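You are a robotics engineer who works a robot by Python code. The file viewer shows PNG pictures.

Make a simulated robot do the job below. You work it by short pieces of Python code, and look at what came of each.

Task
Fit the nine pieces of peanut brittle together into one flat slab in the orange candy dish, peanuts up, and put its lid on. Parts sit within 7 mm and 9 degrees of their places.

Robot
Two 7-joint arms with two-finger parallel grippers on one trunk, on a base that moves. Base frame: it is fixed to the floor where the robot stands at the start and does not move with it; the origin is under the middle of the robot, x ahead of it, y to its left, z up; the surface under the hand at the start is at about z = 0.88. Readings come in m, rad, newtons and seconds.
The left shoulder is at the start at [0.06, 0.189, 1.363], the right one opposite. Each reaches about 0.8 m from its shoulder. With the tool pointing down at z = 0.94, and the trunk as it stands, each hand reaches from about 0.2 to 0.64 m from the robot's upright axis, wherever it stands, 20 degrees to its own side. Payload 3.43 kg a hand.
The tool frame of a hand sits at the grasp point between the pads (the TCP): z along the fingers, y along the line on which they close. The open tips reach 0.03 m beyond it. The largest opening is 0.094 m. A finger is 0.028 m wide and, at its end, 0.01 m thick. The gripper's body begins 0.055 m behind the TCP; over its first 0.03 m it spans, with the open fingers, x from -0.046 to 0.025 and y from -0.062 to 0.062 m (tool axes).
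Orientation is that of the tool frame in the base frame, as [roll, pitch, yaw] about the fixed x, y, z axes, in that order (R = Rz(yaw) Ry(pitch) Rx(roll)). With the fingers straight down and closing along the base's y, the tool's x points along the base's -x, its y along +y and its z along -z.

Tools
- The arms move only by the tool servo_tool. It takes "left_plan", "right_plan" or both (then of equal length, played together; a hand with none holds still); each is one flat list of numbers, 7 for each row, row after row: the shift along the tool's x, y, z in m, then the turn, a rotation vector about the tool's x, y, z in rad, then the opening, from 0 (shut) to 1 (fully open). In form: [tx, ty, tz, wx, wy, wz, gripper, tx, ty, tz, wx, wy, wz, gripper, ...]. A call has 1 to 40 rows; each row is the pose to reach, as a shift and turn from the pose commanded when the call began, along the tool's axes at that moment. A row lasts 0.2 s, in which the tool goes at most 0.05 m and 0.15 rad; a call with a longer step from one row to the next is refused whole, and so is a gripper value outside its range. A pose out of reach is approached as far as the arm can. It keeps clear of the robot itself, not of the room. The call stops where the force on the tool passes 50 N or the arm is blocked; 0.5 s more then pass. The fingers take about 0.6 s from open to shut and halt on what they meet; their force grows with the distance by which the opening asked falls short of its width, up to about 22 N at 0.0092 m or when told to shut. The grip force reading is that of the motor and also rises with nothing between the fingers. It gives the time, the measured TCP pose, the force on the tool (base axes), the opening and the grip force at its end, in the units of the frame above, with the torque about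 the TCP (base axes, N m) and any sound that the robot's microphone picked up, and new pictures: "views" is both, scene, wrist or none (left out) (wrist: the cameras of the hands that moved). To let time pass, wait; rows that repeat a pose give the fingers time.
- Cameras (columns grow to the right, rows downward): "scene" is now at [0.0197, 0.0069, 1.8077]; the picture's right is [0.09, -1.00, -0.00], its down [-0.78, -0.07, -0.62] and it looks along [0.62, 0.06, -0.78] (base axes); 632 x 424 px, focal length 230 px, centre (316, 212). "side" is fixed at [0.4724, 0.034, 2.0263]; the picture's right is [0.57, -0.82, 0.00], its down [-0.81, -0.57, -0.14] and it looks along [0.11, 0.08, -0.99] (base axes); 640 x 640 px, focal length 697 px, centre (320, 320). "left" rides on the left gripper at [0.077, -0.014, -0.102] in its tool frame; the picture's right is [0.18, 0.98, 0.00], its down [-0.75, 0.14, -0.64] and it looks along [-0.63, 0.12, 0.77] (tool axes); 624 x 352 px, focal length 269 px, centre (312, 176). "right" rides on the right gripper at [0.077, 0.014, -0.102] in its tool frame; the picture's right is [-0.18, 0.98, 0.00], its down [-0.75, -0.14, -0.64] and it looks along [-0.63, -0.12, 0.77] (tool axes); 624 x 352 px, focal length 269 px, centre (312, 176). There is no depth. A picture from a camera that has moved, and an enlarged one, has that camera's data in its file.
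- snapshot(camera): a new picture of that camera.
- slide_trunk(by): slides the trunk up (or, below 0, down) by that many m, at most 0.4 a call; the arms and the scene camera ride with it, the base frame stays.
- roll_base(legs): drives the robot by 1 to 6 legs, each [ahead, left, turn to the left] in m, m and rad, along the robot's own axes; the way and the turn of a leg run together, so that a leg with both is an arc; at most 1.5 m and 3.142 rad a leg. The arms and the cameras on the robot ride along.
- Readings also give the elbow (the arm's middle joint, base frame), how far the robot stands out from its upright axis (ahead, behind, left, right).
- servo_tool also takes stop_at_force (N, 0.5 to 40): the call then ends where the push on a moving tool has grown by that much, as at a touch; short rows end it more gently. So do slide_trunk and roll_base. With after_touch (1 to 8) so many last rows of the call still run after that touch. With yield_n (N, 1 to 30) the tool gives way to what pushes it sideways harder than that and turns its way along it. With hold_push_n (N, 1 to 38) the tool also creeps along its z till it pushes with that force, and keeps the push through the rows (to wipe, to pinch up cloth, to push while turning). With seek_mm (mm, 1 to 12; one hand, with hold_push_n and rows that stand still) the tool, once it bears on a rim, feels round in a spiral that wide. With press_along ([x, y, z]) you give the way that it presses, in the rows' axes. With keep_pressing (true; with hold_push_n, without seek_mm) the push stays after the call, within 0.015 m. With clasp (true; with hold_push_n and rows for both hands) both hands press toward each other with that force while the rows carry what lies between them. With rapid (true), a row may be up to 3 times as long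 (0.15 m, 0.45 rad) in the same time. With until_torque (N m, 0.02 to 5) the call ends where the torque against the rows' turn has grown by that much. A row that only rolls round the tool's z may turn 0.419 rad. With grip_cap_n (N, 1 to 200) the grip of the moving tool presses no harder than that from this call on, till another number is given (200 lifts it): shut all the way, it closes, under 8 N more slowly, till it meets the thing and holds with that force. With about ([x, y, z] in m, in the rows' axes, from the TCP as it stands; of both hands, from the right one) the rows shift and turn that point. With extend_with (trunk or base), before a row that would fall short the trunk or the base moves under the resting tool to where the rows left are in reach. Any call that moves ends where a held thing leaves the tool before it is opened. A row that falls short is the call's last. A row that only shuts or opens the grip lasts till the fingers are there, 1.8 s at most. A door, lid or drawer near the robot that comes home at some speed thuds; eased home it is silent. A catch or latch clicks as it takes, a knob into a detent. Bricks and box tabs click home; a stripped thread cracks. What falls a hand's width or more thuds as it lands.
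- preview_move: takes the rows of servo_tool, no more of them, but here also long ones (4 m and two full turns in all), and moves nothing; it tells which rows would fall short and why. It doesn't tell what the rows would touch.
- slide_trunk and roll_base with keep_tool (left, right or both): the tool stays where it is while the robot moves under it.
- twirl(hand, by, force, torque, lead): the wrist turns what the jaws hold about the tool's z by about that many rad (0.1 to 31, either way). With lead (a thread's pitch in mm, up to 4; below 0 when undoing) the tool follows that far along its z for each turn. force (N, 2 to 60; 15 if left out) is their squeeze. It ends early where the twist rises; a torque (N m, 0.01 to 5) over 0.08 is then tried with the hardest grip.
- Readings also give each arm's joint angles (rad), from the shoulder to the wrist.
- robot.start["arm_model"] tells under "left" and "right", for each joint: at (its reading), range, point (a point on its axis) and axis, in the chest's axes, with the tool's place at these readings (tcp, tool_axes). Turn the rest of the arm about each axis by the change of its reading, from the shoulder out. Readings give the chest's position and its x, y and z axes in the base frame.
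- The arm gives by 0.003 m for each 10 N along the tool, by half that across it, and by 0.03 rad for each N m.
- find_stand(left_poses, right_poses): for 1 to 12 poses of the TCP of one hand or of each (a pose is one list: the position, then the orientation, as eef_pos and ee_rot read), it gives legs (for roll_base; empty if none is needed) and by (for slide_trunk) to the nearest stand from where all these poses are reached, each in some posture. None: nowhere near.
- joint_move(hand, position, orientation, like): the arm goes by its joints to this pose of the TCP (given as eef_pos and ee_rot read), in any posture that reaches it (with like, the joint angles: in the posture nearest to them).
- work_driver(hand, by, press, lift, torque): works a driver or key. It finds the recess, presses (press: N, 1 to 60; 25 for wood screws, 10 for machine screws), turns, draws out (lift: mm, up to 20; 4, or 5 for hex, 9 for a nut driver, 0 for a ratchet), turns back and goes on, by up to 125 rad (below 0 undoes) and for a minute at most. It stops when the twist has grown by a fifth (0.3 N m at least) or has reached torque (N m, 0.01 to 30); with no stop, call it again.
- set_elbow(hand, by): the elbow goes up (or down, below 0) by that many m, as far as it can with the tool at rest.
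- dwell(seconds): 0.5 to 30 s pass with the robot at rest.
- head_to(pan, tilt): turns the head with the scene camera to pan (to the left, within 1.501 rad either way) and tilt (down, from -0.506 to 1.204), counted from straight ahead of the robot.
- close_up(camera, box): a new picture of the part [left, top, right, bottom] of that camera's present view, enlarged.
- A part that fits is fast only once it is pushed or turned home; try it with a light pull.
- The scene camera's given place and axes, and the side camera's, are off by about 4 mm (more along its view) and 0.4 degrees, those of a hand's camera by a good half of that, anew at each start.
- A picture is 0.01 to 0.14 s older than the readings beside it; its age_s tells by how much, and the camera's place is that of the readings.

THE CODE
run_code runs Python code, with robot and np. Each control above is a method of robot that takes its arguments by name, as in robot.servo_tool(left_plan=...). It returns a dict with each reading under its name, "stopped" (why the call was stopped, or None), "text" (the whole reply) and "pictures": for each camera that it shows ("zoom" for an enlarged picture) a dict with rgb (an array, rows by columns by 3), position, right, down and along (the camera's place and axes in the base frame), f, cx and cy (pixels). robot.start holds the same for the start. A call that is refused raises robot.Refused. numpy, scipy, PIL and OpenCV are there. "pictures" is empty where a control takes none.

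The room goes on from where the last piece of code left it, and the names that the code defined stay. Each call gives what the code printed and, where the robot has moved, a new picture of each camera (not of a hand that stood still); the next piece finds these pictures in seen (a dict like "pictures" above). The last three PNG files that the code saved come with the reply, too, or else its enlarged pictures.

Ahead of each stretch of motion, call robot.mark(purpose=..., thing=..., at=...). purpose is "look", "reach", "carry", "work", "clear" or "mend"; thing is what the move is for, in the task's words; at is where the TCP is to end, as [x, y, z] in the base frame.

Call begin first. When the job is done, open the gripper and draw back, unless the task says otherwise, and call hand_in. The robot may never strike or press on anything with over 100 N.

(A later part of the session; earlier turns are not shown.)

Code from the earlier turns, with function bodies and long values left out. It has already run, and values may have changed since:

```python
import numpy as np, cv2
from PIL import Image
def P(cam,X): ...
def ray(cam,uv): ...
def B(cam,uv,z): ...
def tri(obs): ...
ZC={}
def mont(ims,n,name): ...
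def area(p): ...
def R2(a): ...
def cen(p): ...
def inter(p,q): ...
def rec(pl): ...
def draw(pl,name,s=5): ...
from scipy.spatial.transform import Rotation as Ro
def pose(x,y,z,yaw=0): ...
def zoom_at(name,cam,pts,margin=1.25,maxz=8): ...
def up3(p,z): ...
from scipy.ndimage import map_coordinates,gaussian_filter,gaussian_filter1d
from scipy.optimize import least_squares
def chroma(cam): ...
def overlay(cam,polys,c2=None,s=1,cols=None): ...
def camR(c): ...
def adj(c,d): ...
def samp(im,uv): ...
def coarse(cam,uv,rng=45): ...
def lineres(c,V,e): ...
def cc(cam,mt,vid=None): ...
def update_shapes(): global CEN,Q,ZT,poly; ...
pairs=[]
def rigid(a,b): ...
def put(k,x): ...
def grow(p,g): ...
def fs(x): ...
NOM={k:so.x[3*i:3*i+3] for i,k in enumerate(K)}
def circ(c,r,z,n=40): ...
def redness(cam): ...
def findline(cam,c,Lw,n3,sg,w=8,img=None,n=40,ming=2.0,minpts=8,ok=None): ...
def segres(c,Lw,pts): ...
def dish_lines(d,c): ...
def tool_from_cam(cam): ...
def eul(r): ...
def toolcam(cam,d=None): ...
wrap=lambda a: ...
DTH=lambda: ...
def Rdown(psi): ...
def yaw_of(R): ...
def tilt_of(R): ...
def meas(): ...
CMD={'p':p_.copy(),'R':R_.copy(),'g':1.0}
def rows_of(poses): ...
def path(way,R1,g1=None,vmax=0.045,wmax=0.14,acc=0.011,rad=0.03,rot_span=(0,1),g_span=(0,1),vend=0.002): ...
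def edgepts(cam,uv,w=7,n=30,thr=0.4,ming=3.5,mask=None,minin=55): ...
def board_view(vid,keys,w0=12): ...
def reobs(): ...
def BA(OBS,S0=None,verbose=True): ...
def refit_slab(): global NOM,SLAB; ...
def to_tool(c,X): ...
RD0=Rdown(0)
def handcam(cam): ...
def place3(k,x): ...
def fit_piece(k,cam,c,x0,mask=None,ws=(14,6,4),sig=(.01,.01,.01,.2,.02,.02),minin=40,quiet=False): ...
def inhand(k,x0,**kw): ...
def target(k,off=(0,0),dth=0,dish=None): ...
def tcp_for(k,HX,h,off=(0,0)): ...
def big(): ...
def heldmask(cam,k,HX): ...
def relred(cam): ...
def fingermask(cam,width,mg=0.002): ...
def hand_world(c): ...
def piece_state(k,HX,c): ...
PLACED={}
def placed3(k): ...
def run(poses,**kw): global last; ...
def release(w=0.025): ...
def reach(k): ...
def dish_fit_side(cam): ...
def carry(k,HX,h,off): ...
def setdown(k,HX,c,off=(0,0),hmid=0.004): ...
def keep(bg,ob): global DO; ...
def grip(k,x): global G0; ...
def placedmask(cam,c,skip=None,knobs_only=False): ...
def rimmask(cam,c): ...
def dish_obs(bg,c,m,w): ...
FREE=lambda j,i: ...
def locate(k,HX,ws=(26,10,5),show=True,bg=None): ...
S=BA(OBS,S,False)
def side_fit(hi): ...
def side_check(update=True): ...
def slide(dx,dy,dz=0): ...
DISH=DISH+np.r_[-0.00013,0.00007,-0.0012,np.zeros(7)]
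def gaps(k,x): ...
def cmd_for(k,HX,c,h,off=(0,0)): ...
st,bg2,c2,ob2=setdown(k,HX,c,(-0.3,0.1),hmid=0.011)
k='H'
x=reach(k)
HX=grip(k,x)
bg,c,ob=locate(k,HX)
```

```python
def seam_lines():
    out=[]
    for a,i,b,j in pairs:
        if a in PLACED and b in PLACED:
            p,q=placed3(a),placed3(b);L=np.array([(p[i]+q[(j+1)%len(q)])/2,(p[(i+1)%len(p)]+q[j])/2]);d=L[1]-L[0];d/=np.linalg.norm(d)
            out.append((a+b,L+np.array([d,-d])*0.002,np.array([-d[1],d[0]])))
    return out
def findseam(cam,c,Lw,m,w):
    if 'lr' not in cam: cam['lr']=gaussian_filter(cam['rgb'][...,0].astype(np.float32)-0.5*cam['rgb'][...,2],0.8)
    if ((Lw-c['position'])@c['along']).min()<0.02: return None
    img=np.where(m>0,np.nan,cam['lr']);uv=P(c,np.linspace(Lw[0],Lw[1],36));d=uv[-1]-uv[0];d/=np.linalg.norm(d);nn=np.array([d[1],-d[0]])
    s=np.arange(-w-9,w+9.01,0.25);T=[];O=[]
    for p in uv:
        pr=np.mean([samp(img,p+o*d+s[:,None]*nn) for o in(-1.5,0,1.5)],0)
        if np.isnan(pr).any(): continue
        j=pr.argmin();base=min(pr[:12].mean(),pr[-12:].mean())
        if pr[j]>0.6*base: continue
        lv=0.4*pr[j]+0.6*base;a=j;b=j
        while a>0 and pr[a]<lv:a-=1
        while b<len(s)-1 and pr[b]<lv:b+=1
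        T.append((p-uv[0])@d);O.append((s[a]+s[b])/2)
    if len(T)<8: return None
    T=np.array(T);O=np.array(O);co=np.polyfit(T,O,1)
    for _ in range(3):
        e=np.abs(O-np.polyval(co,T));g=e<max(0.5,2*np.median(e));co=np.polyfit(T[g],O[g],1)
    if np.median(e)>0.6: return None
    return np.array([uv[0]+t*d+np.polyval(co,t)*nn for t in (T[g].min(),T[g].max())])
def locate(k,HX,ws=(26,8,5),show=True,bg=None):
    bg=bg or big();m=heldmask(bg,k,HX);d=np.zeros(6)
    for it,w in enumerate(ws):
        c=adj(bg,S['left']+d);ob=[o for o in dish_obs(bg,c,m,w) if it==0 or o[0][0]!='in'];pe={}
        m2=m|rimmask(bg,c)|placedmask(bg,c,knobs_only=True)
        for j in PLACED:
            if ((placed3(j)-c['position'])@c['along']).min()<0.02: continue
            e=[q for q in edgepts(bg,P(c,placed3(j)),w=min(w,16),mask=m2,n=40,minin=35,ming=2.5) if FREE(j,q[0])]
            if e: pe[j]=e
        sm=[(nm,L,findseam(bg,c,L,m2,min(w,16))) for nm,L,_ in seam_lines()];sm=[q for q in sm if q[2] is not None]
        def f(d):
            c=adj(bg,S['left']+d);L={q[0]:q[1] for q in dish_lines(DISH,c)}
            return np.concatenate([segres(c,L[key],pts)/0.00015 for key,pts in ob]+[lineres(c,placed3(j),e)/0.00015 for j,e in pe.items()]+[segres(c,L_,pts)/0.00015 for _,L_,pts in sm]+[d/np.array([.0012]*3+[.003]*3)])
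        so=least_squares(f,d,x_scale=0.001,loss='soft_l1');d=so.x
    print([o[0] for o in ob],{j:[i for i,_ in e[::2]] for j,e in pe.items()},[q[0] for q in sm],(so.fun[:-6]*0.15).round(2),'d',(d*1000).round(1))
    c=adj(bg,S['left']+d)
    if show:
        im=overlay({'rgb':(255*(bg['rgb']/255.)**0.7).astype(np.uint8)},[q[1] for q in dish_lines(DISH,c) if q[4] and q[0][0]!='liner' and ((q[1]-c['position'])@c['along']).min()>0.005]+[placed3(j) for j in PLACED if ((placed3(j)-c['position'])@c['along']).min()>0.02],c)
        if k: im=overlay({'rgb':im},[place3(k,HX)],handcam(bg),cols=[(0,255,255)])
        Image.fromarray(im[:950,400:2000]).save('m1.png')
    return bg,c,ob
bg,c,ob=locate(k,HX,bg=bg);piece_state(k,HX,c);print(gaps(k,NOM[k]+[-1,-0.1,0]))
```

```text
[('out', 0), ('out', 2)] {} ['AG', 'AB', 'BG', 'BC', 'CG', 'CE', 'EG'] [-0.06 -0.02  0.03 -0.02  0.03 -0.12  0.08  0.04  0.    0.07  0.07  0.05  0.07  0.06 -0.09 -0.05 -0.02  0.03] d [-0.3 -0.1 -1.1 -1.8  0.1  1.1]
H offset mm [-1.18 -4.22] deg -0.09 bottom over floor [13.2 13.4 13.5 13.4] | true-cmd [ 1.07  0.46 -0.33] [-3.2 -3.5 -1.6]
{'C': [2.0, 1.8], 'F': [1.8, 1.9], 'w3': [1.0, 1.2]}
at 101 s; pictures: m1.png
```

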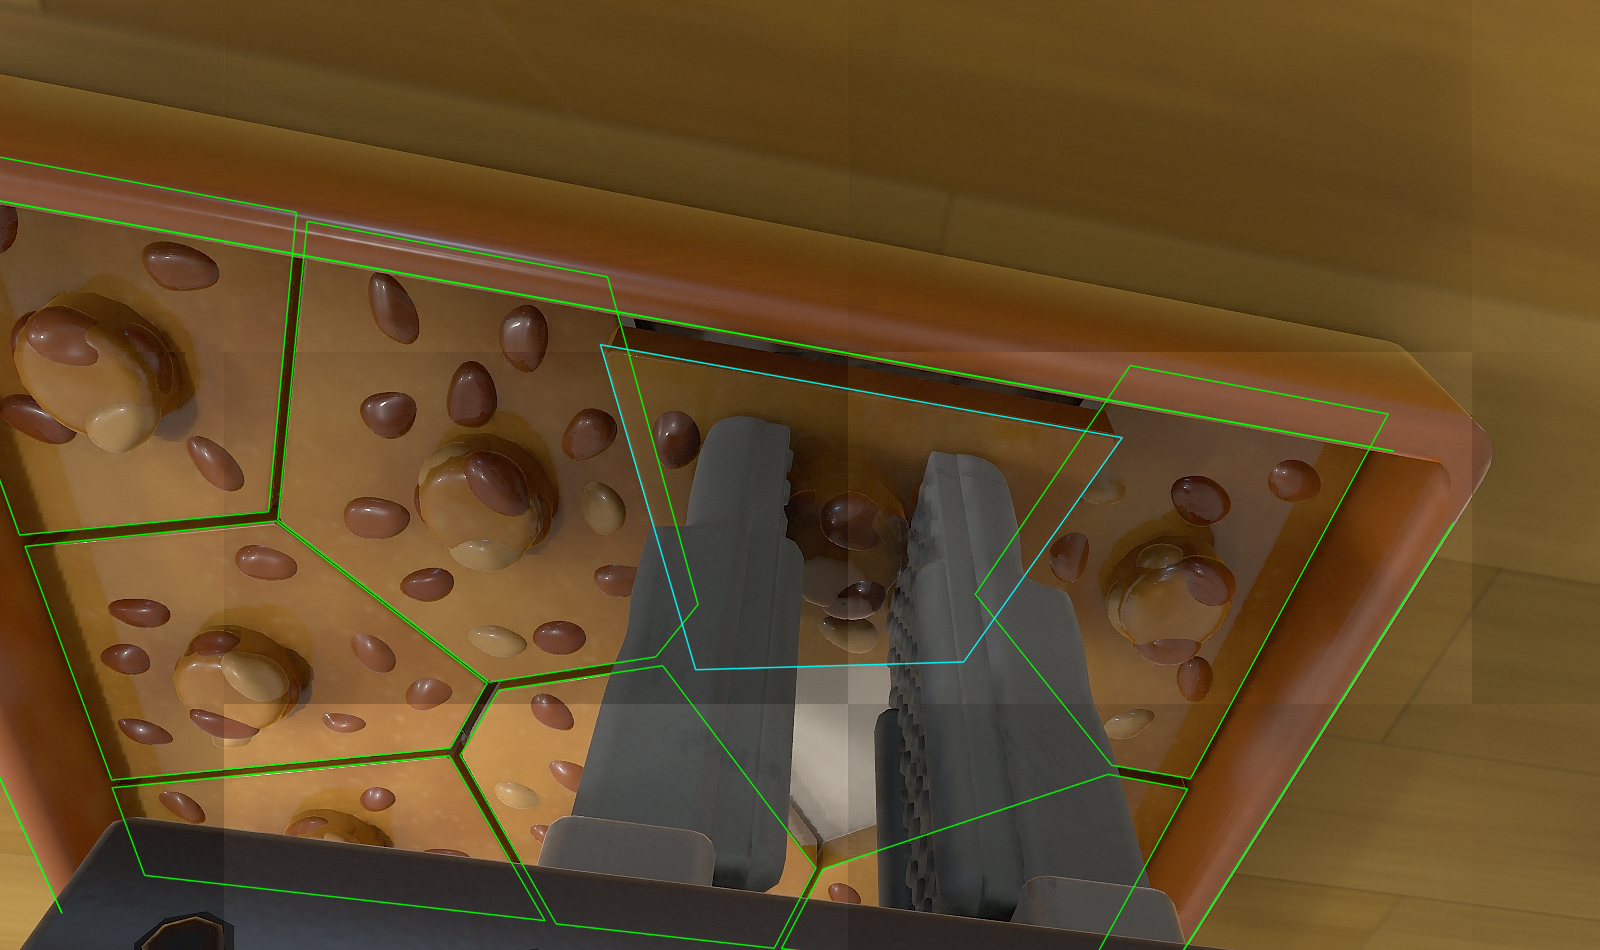

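```python
TR=np.zeros(3)
def cmd_for(k,HX,c,h,off=(0,0)):
    pw,Rw=hand_world(c);pw=pw-TR;tp,psi=tcp_for(k,HX,h,off)
    return CMD['p']+tp-pw,Ro.from_rotvec([0,0,wrap(psi-yaw_of(Rw@RD0))]).as_matrix()@CMD['R']
st,bg2,c2,ob2=setdown(k,HX,c,(-0.9,0.0),hmid=0.0112);print(gaps(k,st))
```

```text
rows 5 t 102.7 p [0.6618 0.4291 0.9247] err mm [1.5 0.4 0.2] yaw -15.71 F [0.7, -0.3, 0.3] w 0.017 21.9 chest 1.3626 elbow [0.6356, 0.4082, 1.4015]
[('out', 0), ('out', 2)] {'C': [0]} ['BG', 'BC', 'CG', 'CE', 'EG'] [-0.09  0.01  0.02 -0.03  0.01  0.    0.02  0.03  0.06  0.06  0.07  0.04 -0.13 -0.07  0.    0.02] d [ 0.1 -0.8 -0.3 -0.9  0.9  0.5]
H offset mm [-0.75  0.21] deg -0.08 bottom over floor [-0.1  0.   0.1  0. ] | true-cmd [ 0.82  0.75 -0.01] [-2.7 -3.1 -3. ]
{'C': [2.3, 2.2], 'F': [1.6, 1.7], 'w3': [0.7, 0.9]}
at 103 s; pictures: scene, left, side, m1.png
```

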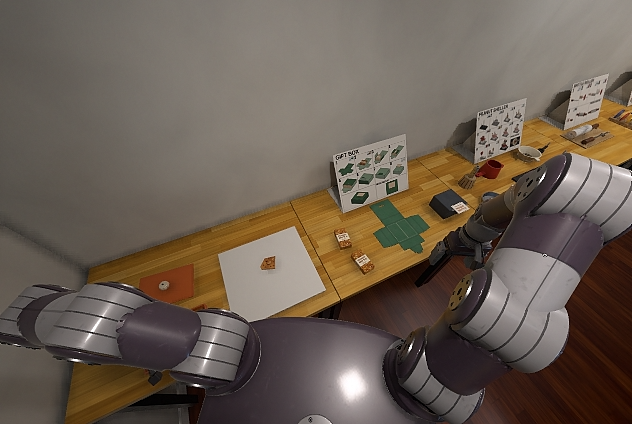

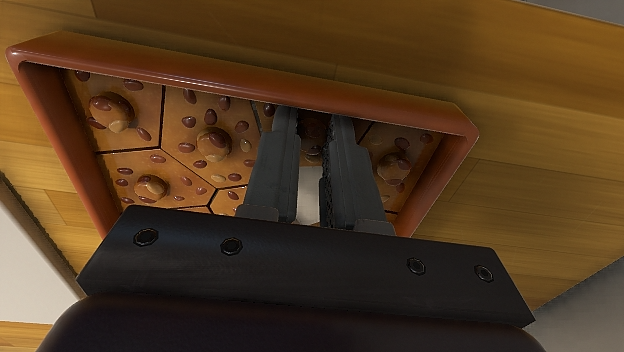

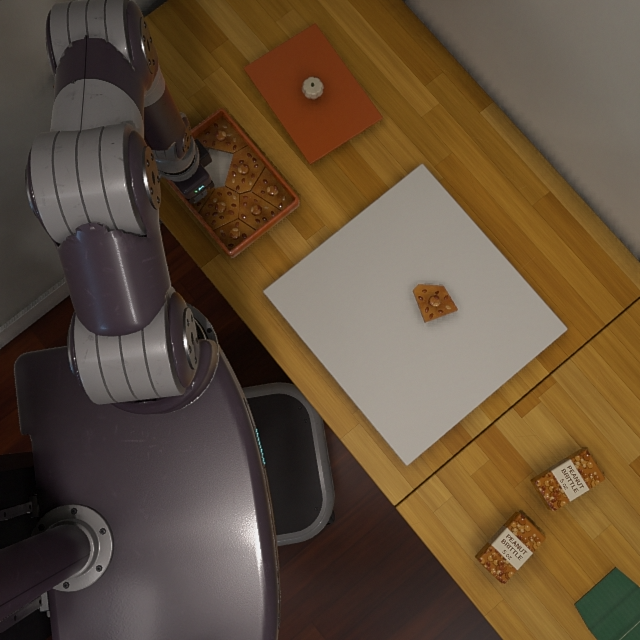

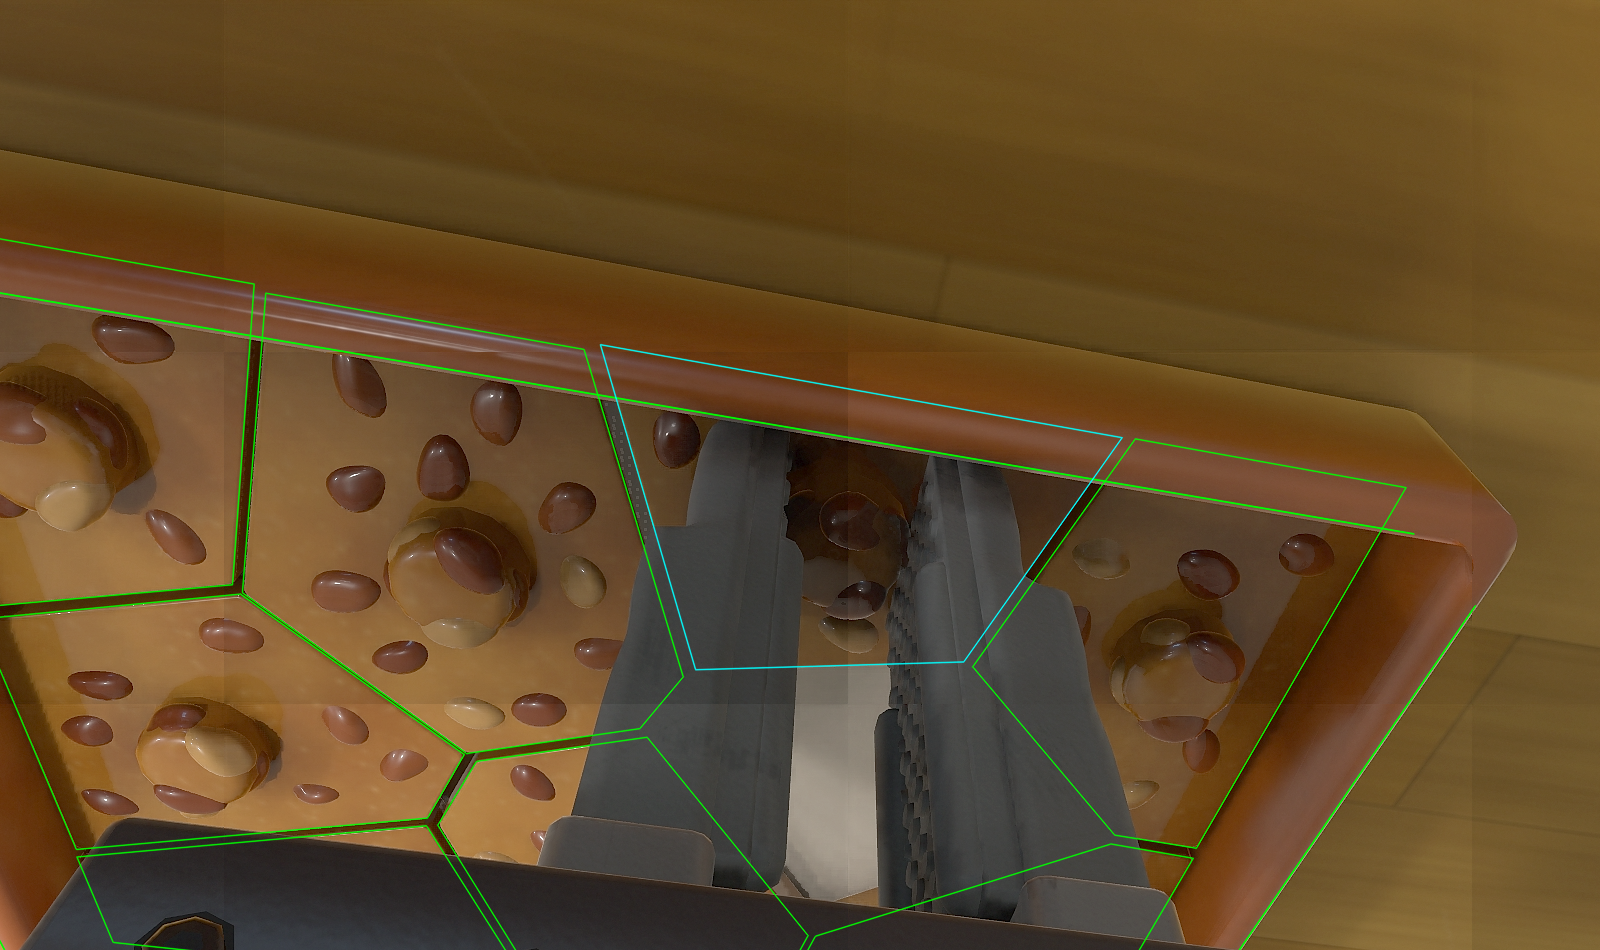

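```python
PLACED[k]=st;BB=np.array([0.0003,0.0,0.0002]);BIAS=np.array([0.0005,0.001,-0.0003])
release(0.025);k='D';x=reach(k)
assert np.abs(x[:2]).max()<0.003 and -0.0335<x[2]<-0.0295
hi,res=side_check();print(gaps(k,NOM[k]),gaps(k,NOM[k]+[-0.4,-0.1,0]))
LIDS=robot.close_up(camera='side',box=[235,15,395,175])['pictures']['zoom']
sc=robot.snapshot(camera='scene')['pictures']['scene'];LIDC=robot.close_up(camera='scene',box=[122,260,210,319])['pictures']['zoom']
KNC=robot.close_up(camera='scene',box=[148,276,178,296])['pictures']['zoom'];KNS=robot.close_up(camera='side',box=[283,58,343,118])['pictures']['zoom']
HX=grip(k,x);carry(k,HX,0.012,(-0.4,-0.1));bg,c,ob=locate(k,HX);print(gaps(k,piece_state(k,HX,c)))
```

```text
rows 1 t 103.3 p [0.6621 0.4286 0.9249] err mm [ 1.7 -0.   0.4] yaw -15.7 F [-0.1, 0.3, 0.3] w 0.0251 0.1 chest 1.3626 elbow [0.6354, 0.4111, 1.3999]
rows 17 t 107.8 p [ 0.7339 -0.0061  0.9303] err mm [0.1 1.1 0.1] yaw -71.54 F [-0.5, 0.0, 0.1] w 0.0351 0.0 chest 1.3631 elbow [0.6637, 0.0436, 1.3967]
D edges [0, 1, 2, 3, 4] xyz [  0.95   0.59 -31.68] ang [71.66  0.06  0.  ] sd [0.13 0.07 0.27] [0.14 0.22 0.21] maxres 0.07
dish moved mm,mrad [ 0.01 -0.01  0.35] 2
A side offset [-0.36  0.11] 0.02 | had [-0.47  0.03]
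F side offset [-0.72  0.2 ] 0.1 | had [-0.82  0.23]
E side offset [-0.31  0.25] -0.33 | had [-0.3  0.3]
I side offset [-0.23 -0.34] 0.0 | had [-0.33 -0.35]
G side offset [-0.32 -0.01] 0.09 | had [-0.1   0.27]
B side offset [-0.03 -0.47] -0.04 | had [-0.01 -0.52]
C side offset [-0.92 -0.68] -0.03 | had [-0.93 -0.67]
H side offset [-0.88  0.16] -0.15 | had [-0.75  0.21]
{'B': [2.1, 2.1], 'C': [2.3, 2.4], 'H': [2.2, 2.2], 'F': [1.3, 1.5], 'I': [1.9, 1.8]} {'B': [1.8, 1.7], 'C': [2.0, 2.1], 'H': [2.2, 2.2], 'F': [1.6, 1.9], 'I': [2.0, 1.9]}
rows 1 t 108.4 p [ 0.7342 -0.0062  0.9301] err mm [ 0.4  1.  -0.1] yaw -71.62 F [-0.5, -0.1, -0.8] w 0.0164 22.0 chest 1.3631 elbow [0.6664, 0.0471, 1.3969]
D edges [0, 1, 2, 4] xyz [  1.42  -0.04 -30.86] ang [71.7   0.12 -0.02] sd [0.18 0.15 0.48] [0.17 0.23 0.22] maxres 0.08
[[3.0, -65.0, 53.0], [2.0, -37.0, 53.0], [0.0, -10.0, 49.0], [0.0, -0.0, 30.0], [0.0, 0.0, 14.0], [0.0, 0.0, 4.0], [0.0, 0.0, 0.0]]
rows 27 t 115.0 p [0.7152 0.4278 0.9352] err mm [ 0.8  0.6 -1.6] yaw 74.54 F [-0.3, -0.4, -0.4] w 0.0164 21.8 chest 1.3624 elbow [0.6849, 0.4045, 1.4149]
[('out', 1), ('out', 2), ('out', 3)] {'B': [0], 'C': [1]} ['BI', 'BC', 'CH', 'FH'] [-0.1  -0.02  0.05  0.01 -0.01 -0.04  0.16  0.1   0.09  0.03 -0.13 -0.01 -0.02  0.01 -0.1  -0.    0.08 -0.03] d [ 0.3  0.2 -0.1 -3.4 -1.1  0.4]
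D offset mm [-0.39 -0.26] deg 0.12 bottom over floor [11.2 11.2 11.2 11.1 11.2] | true-cmd [ 0.61  1.03 -1.13] [-1.9 -1.7  2.1]
{'B': [1.7, 1.5], 'C': [2.1, 2.2], 'H': [2.4, 2.4], 'F': [1.7, 1.9], 'I': [2.0, 1.7]}
at 115 s; pictures: scene, left, side, m3.png, m2.png, m1.png
```

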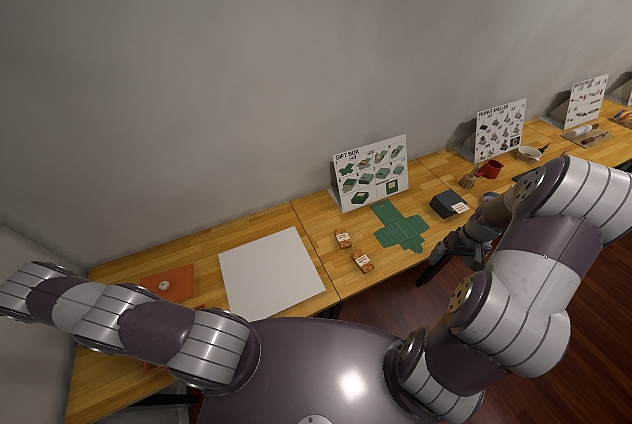

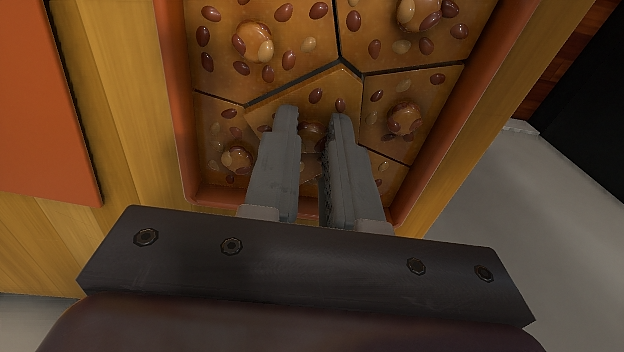

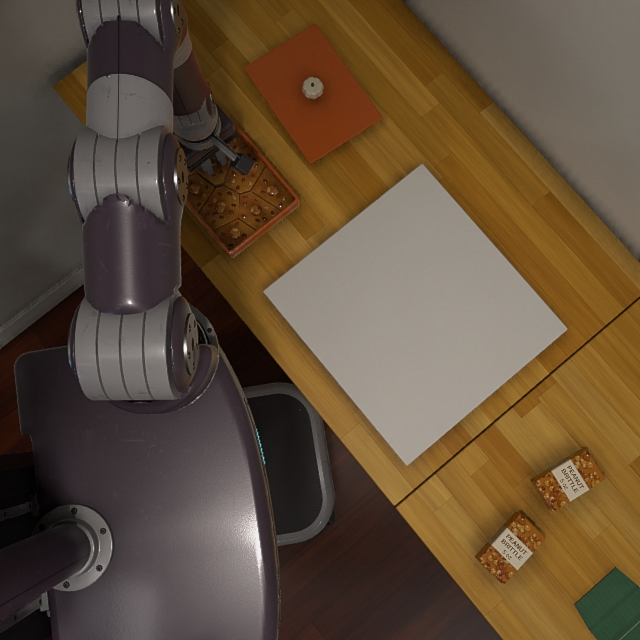

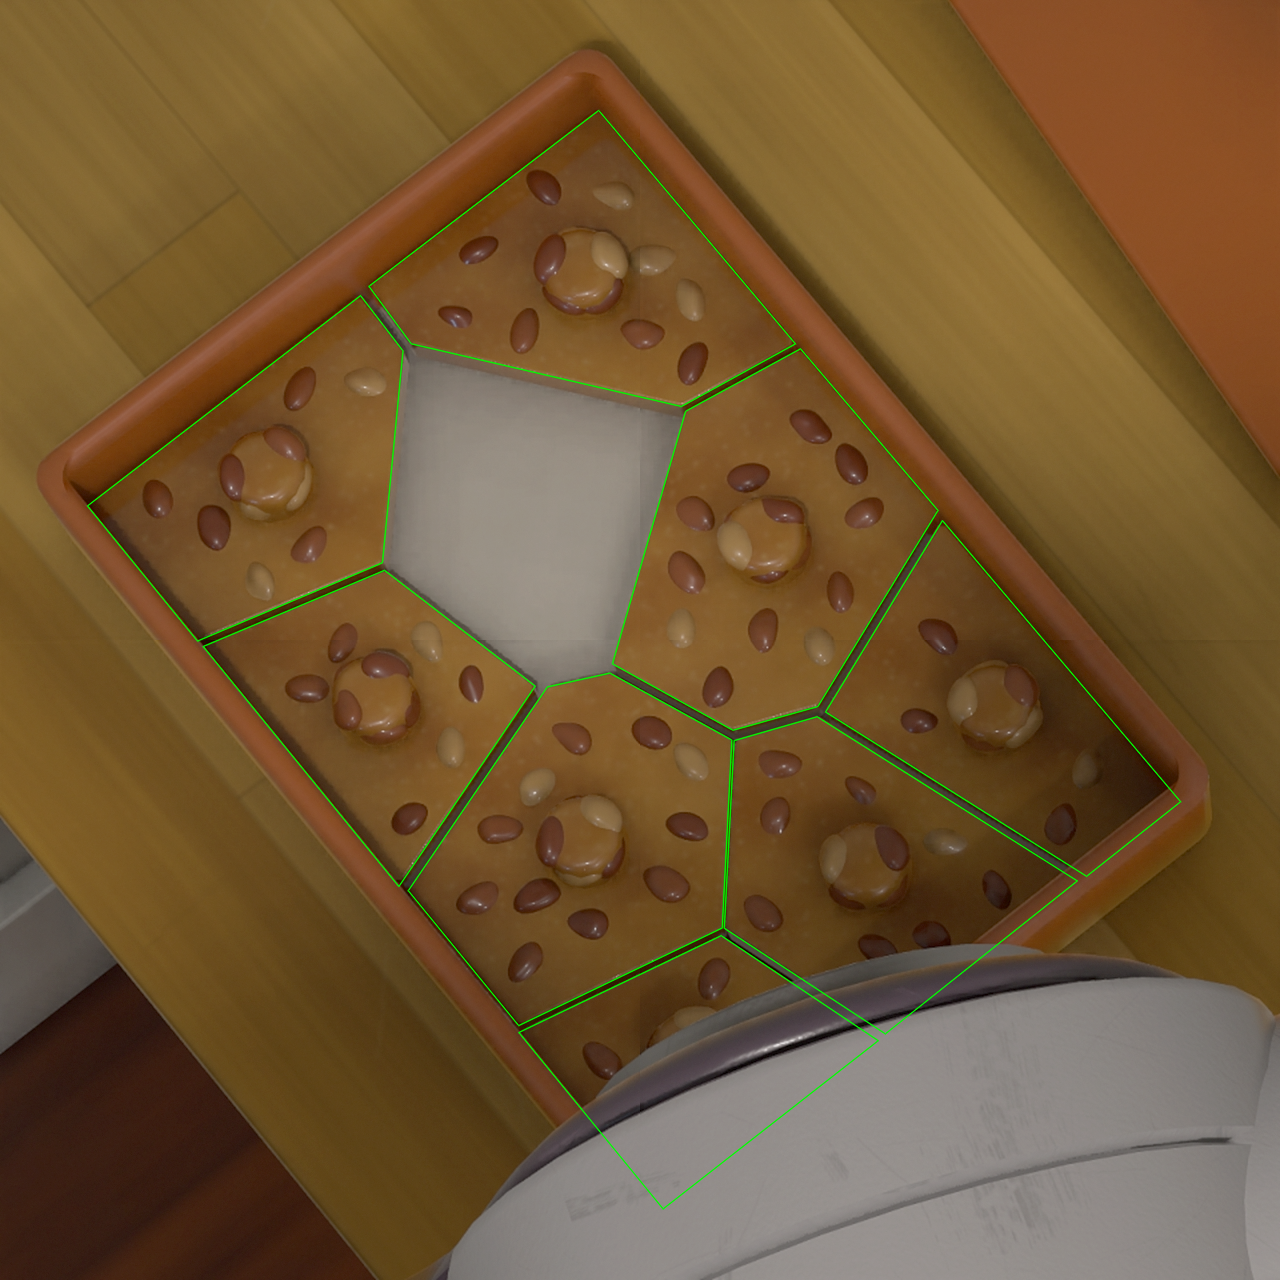

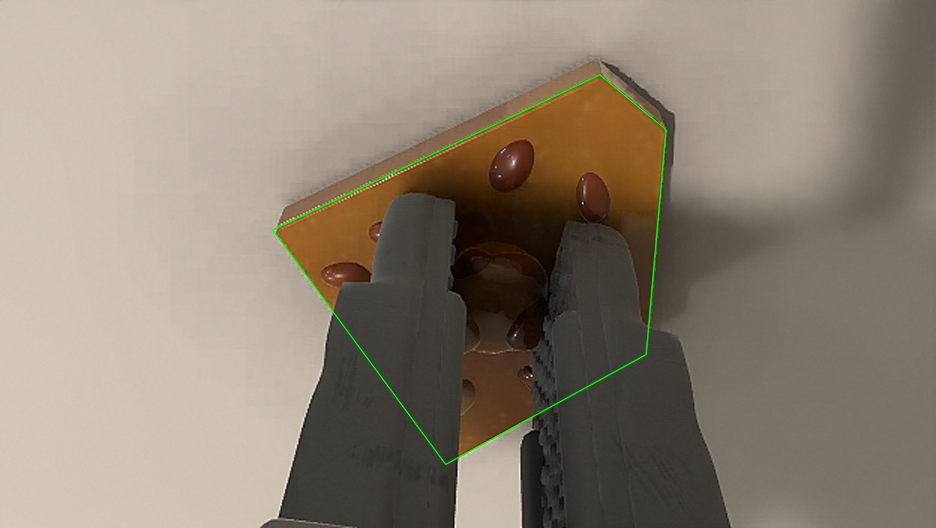

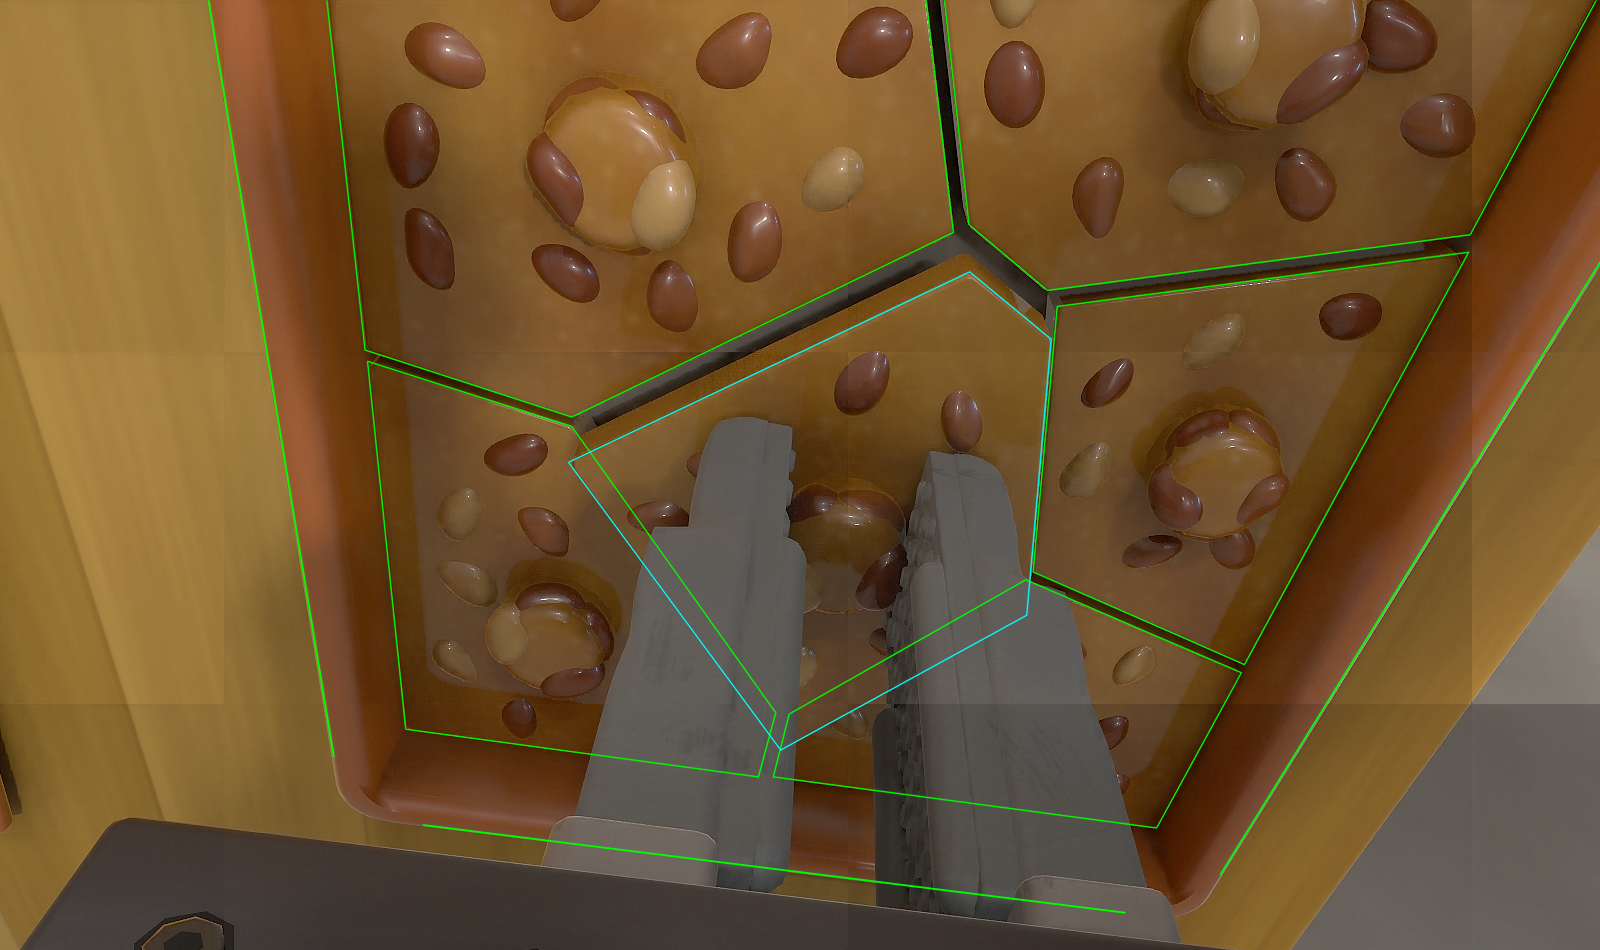

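```python
TR=np.array([0,0.0001,-0.0003])
st,bg2,c2,ob2=setdown(k,HX,c,(-0.35,-0.1),hmid=0.008);print(gaps(k,st))
pad=lambda im:np.pad(im,((0,640-im.shape[0]),(0,640-im.shape[1]),(0,0)))
gm=lambda im:(255*(im/255.)**0.7).astype(np.uint8)
mont([pad(gm(q['rgb'])) for q in (LIDS,KNS,LIDC,KNC)],2,'m2.png')
```

```text
rows 4 t 116.2 p [0.7168 0.4277 0.9243] err mm [ 2.5  0.4 -0.7] yaw 74.45 F [0.6, 0.1, -0.7] w 0.0164 21.6 chest 1.3624 elbow [0.6858, 0.4034, 1.4036]
[('out', 1), ('out', 3)] {'I': [3], 'H': [1]} ['BI', 'BC', 'CH', 'FH'] [ 0.06  0.08 -0.02 -0.14 -0.26 -0.01  0.13  0.07 -0.08  0.01  0.01  0.03 -0.02  0.01  0.04  0.02] d [ 2.2  0.1 -0.  -2.2 -0.1 -0.6]
D offset mm [-0.56  0.12] deg 0.11 bottom over floor [0.2 0.2 0.1 0.  0.1] | true-cmd [ 0.32  0.86 -0.42] [-2.6 -0.7  4.1]
{'B': [1.8, 1.6], 'C': [1.8, 1.8], 'H': [2.0, 1.9], 'F': [1.6, 1.8], 'I': [2.4, 2.1]}
at 116 s; pictures: scene, left, side, m1.png, m2.png
```

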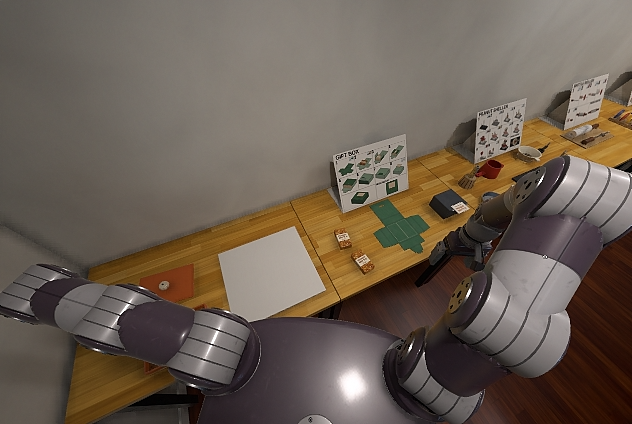

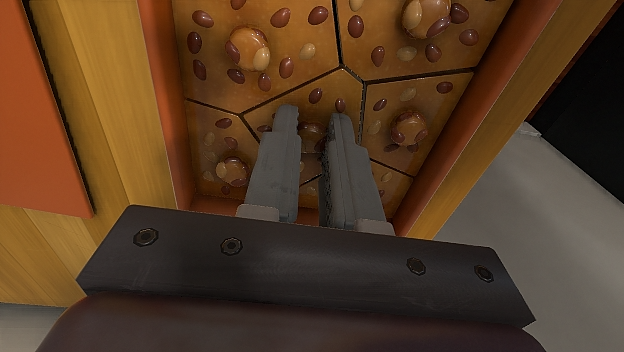

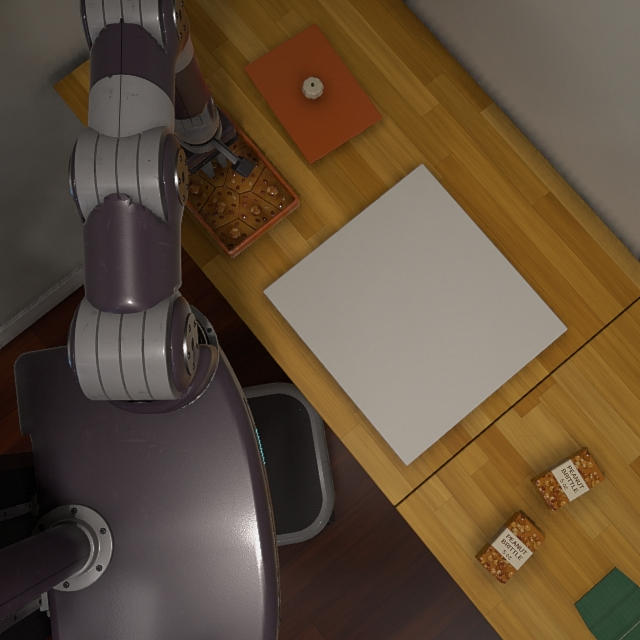

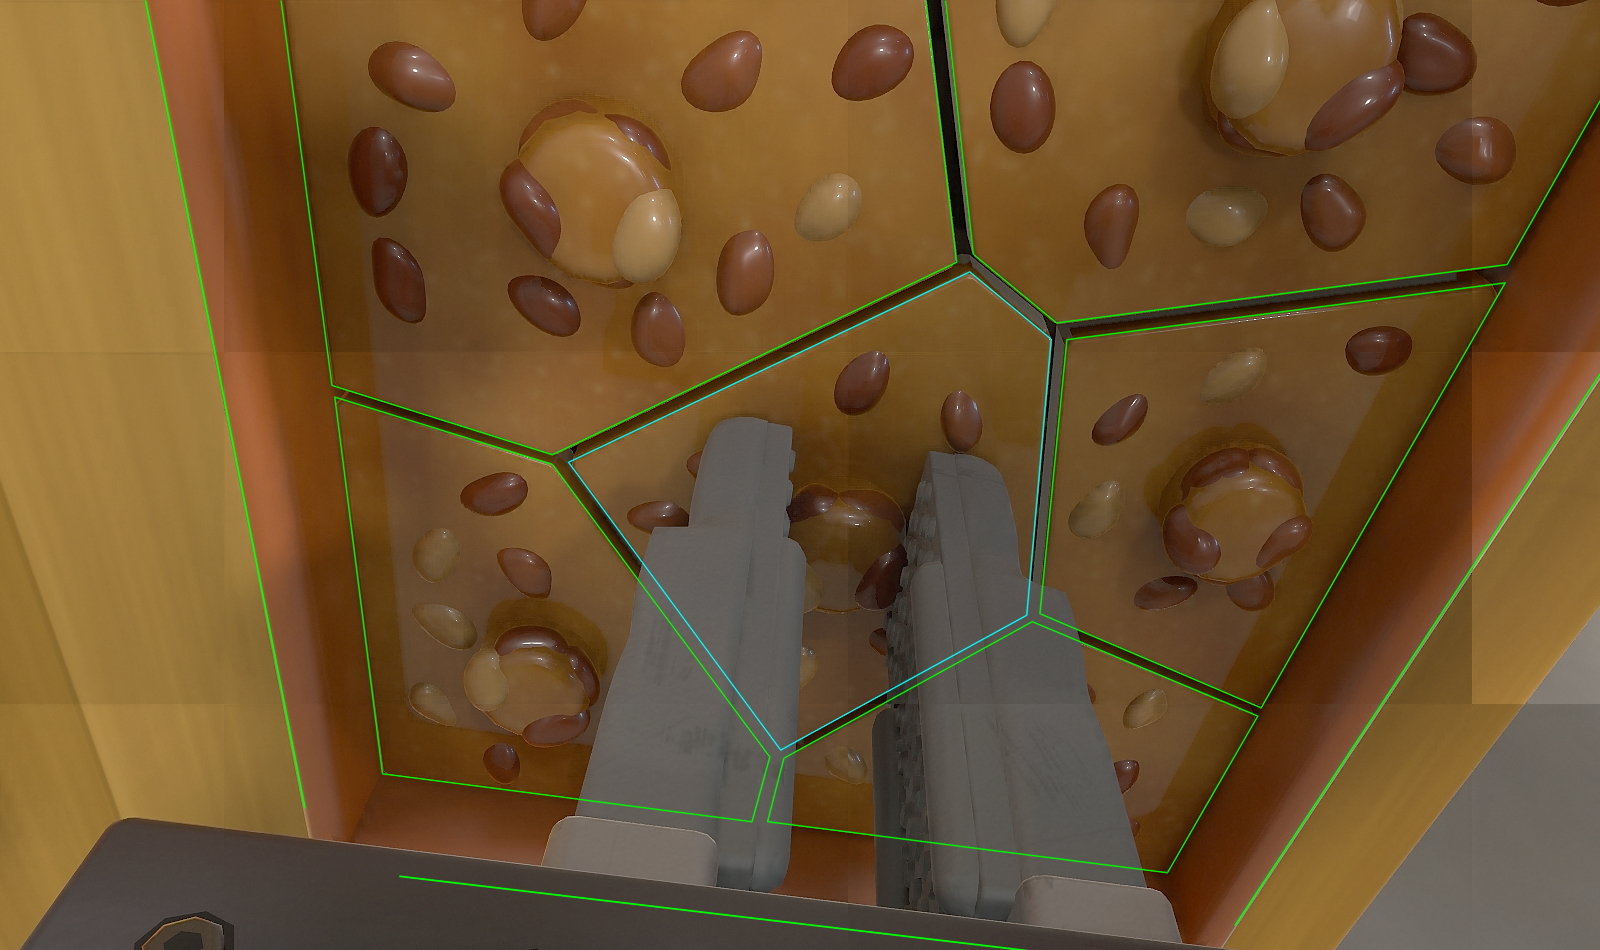

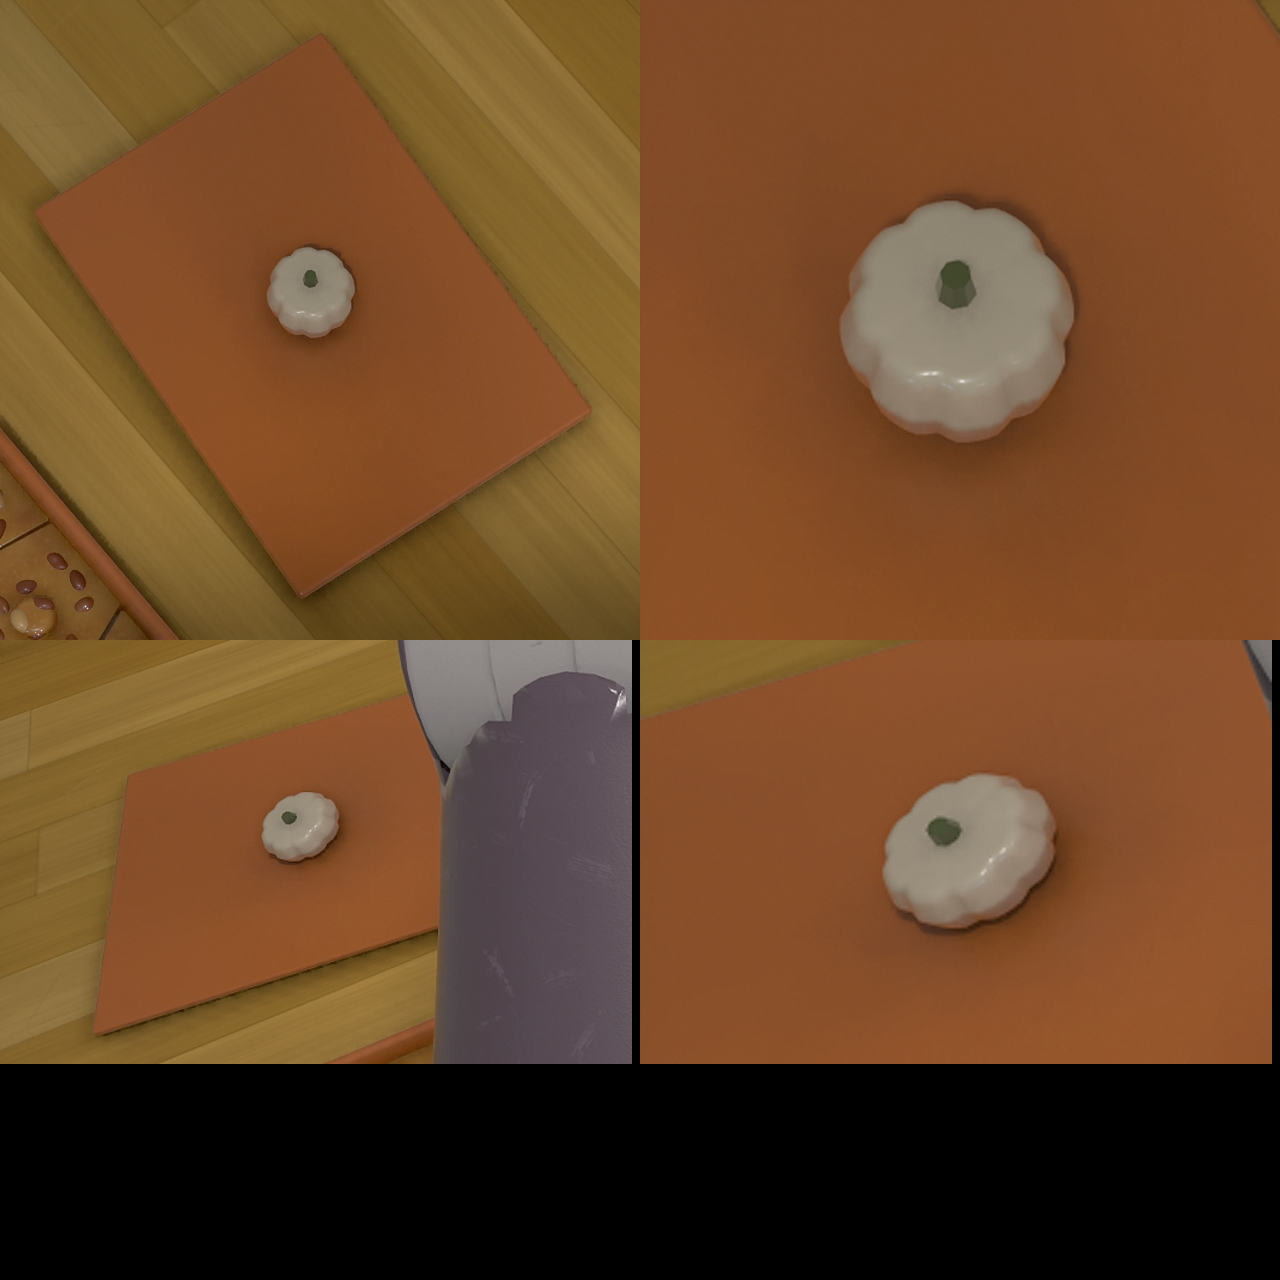

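```python
PLACED[k]=st
def lid_lines(d):
    x,y,th,Wl,Hl,z=d;out=[]
    for s in range(4):
        n=R2(th+s*np.pi/2)@[1,0];t=np.array([-n[1],n[0]]);h,l=(Wl/2,Hl/2) if s%2==0 else (Hl/2,Wl/2)
        out.append((s,np.array([[*([x,y]+n*h-t*(l-0.004)),z],[*([x,y]+n*h+t*(l-0.004)),z]]),n))
    return out
def lid_sil(d,c,tk):
    return [(s,L-[0,0,tk*((c['position'][:2]-L[0,:2])@n>0)],n) for s,L,n in lid_lines(d)]
cs=cc(LIDS,'side');p=B(cs,[(35,213),(321,33),(592,408),(301,596)],0.887)
LID=np.r_[p.mean(0)[:2],np.arctan2(*(p[2]-p[1])[1::-1]),0.21,0.15,0.887,0.003]
LV=[(LIDS,cs),(ZC['lid'],cc(ZC['lid'],'scene','c0')),(bg,c),(bg2,c2)]
for w in (8,5,4):
    LO=[]
    for i,(cam,c_) in enumerate(LV):
        for s,L,n in lid_sil(LID[:6],c_,LID[6]):
            pts=findline(cam,c_,L,n,-1,w*(3 if i>1 else 1),n=80,ming=1.5)
            if pts is not None: LO.append((i,c_,s,pts))
    f=lambda d:np.concatenate([segres(c_,lid_sil(d[:6],c_,d[6])[s][1],pts)/0.0002 for i,c_,s,pts in LO]+[[(d[6]-0.0025)/0.001]])
    so=least_squares(f,LID,x_scale=0.001,loss='soft_l1');LID=so.x
print(LID,[(i,s) for i,_,s,_ in LO],(so.fun*0.2).round(2))
ck=cc(KNS,'side')
for nm,uv in [('stem top',(316,275)),('stem base',(316,292)),('middle',(317,321))]:
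    r_=ray(ck,uv);t=((LID[:2]-ck['position'][:2])@r_[:2])/(r_[:2]@r_[:2]);print(nm,ck['position']+t*r_)
print('dia',np.linalg.norm(B(ck,(201,328),0.9)-B(ck,(433,312),0.9)))
psiL=wrap(LID[2]+np.pi);tpL=np.r_[LID[:2],LID[5]+0.0335]-[0.0004,0.0006,-0.0002]
ps=path([np.r_[CMD['p'][:2],0.985],np.r_[tpL[:2],0.985],tpL],Rdown(psiL),0.060/0.094,rot_span=(0.1,0.8),g_span=(0.15,0.6),rad=0.03,acc=0.009)
print(np.degrees(psiL),tpL,robot.preview_move(left_plan=rows_of(ps))['text'])
Image.fromarray(gm(bg2['rgb'][:,:700])).save('m1.png')
```

```text
[ 0.9216  0.3688 -1.9423  0.2106  0.1508  0.8878  0.0033] [(0, 0), (0, 1), (0, 2), (0, 3), (1, 0), (1, 1), (1, 2), (1, 3), (2, 2), (2, 3), (3, 2), (3, 3)] [-0.01 -0.07 -0.17 -0.04  0.02  0.03 -0.02  0.05 -0.02  0.12  0.12  0.12  0.04  0.17  0.19  0.1  -0.09 -0.16  0.08 -0.26 -0.01 -0.07 -0.05 -0.27  0.16]
stem top [0.9217 0.3686 0.9195]
stem base [0.9217 0.3687 0.9138]
middle [0.9217 0.3687 0.904 ]
dia 0.037462254975957
68.7119699375423 [0.9212 0.3682 0.9215] every row is in reach
at 116 s; pictures: scene, side, m1.png
```

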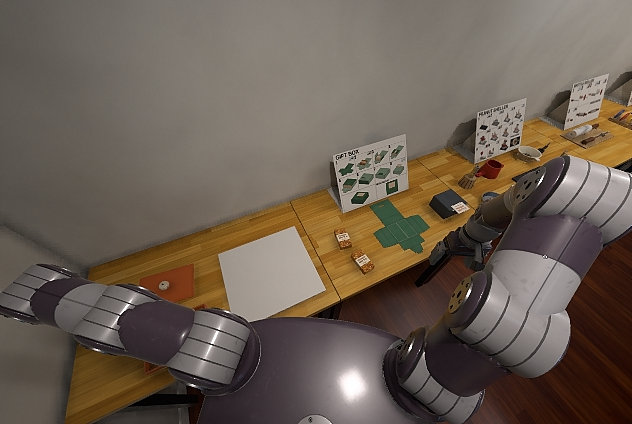

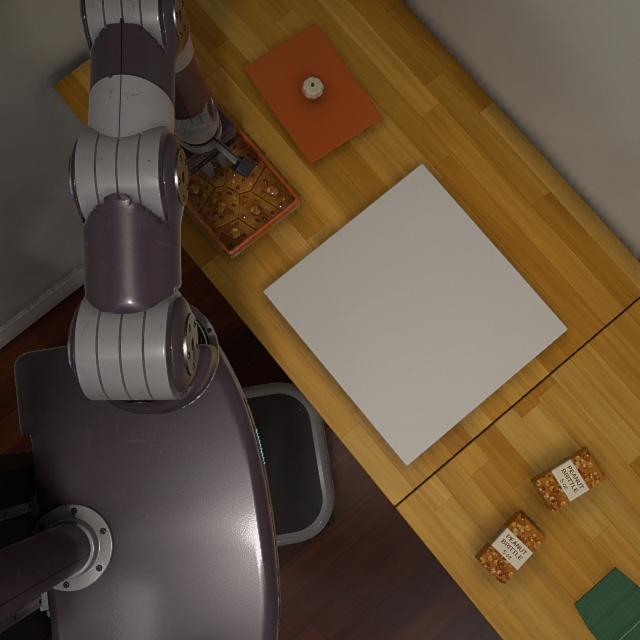

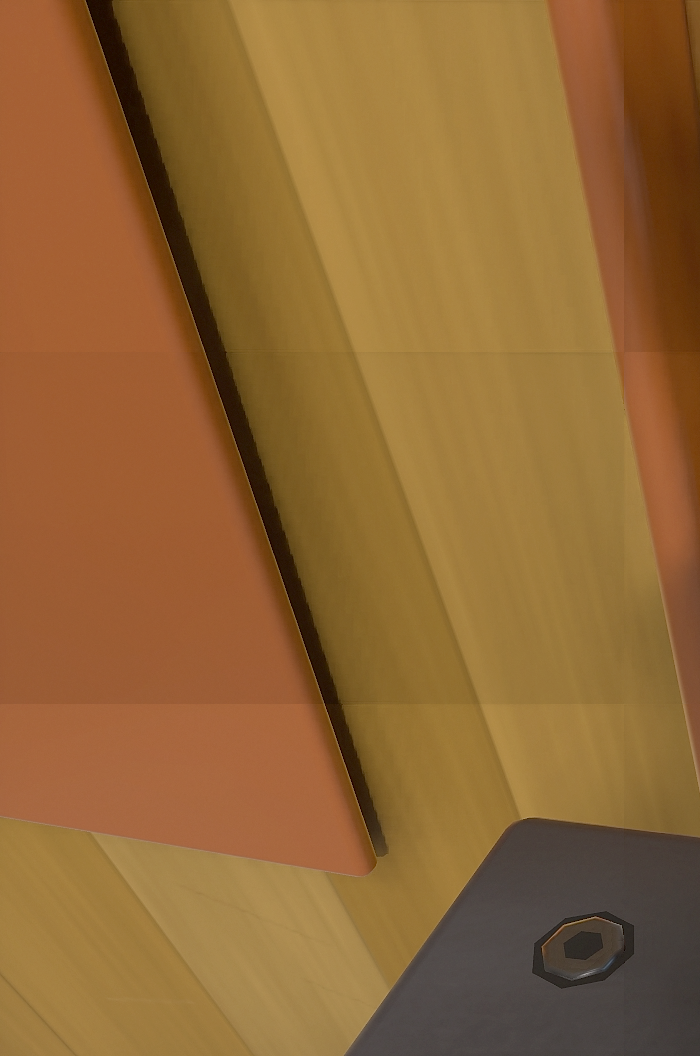

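```python
release(0.025)
ps=path([np.r_[CMD['p'][:2],0.985],np.r_[tpL[:2],0.985],tpL],Rdown(psiL),0.060/0.094,rot_span=(0.1,0.8),g_span=(0.15,0.6),rad=0.03,acc=0.009)
robot.mark(purpose='reach',thing='lid of the candy dish',at=[float(v) for v in tpL])
run(ps)
bgl=big();cl_=cc(bgl,'left')
Image.fromarray(overlay({'rgb':gm(bgl['rgb'])},[L for _,L,_ in lid_lines(LID[:6])][1:]+[circ(LID[:2],0.0187,0.904)],cl_)).resize((1872,792)).save('m1.png')
zz=robot.close_up(camera='side',box=[148,102,308,262])['pictures']['zoom'];Image.fromarray(gm(zz['rgb'])).save('m2.png')
```

```text
rows 1 t 116.8 p [0.715  0.4285 0.9246] err mm [ 0.6  1.2 -0.5] yaw 73.98 F [-0.2, 0.4, 0.8] w 0.0256 0.0 chest 1.3624 elbow [0.686, 0.4046, 1.3996]
rows 13 t 119.9 p [0.9214 0.3684 0.9215] err mm [ 0.2  0.2 -0. ] yaw 68.89 F [-0.7, -0.4, -0.7] w 0.0597 0.0 chest 1.3615 elbow [0.732, 0.3112, 1.3153]
at 120 s; pictures: scene, left, side, m1.png, m2.png
```

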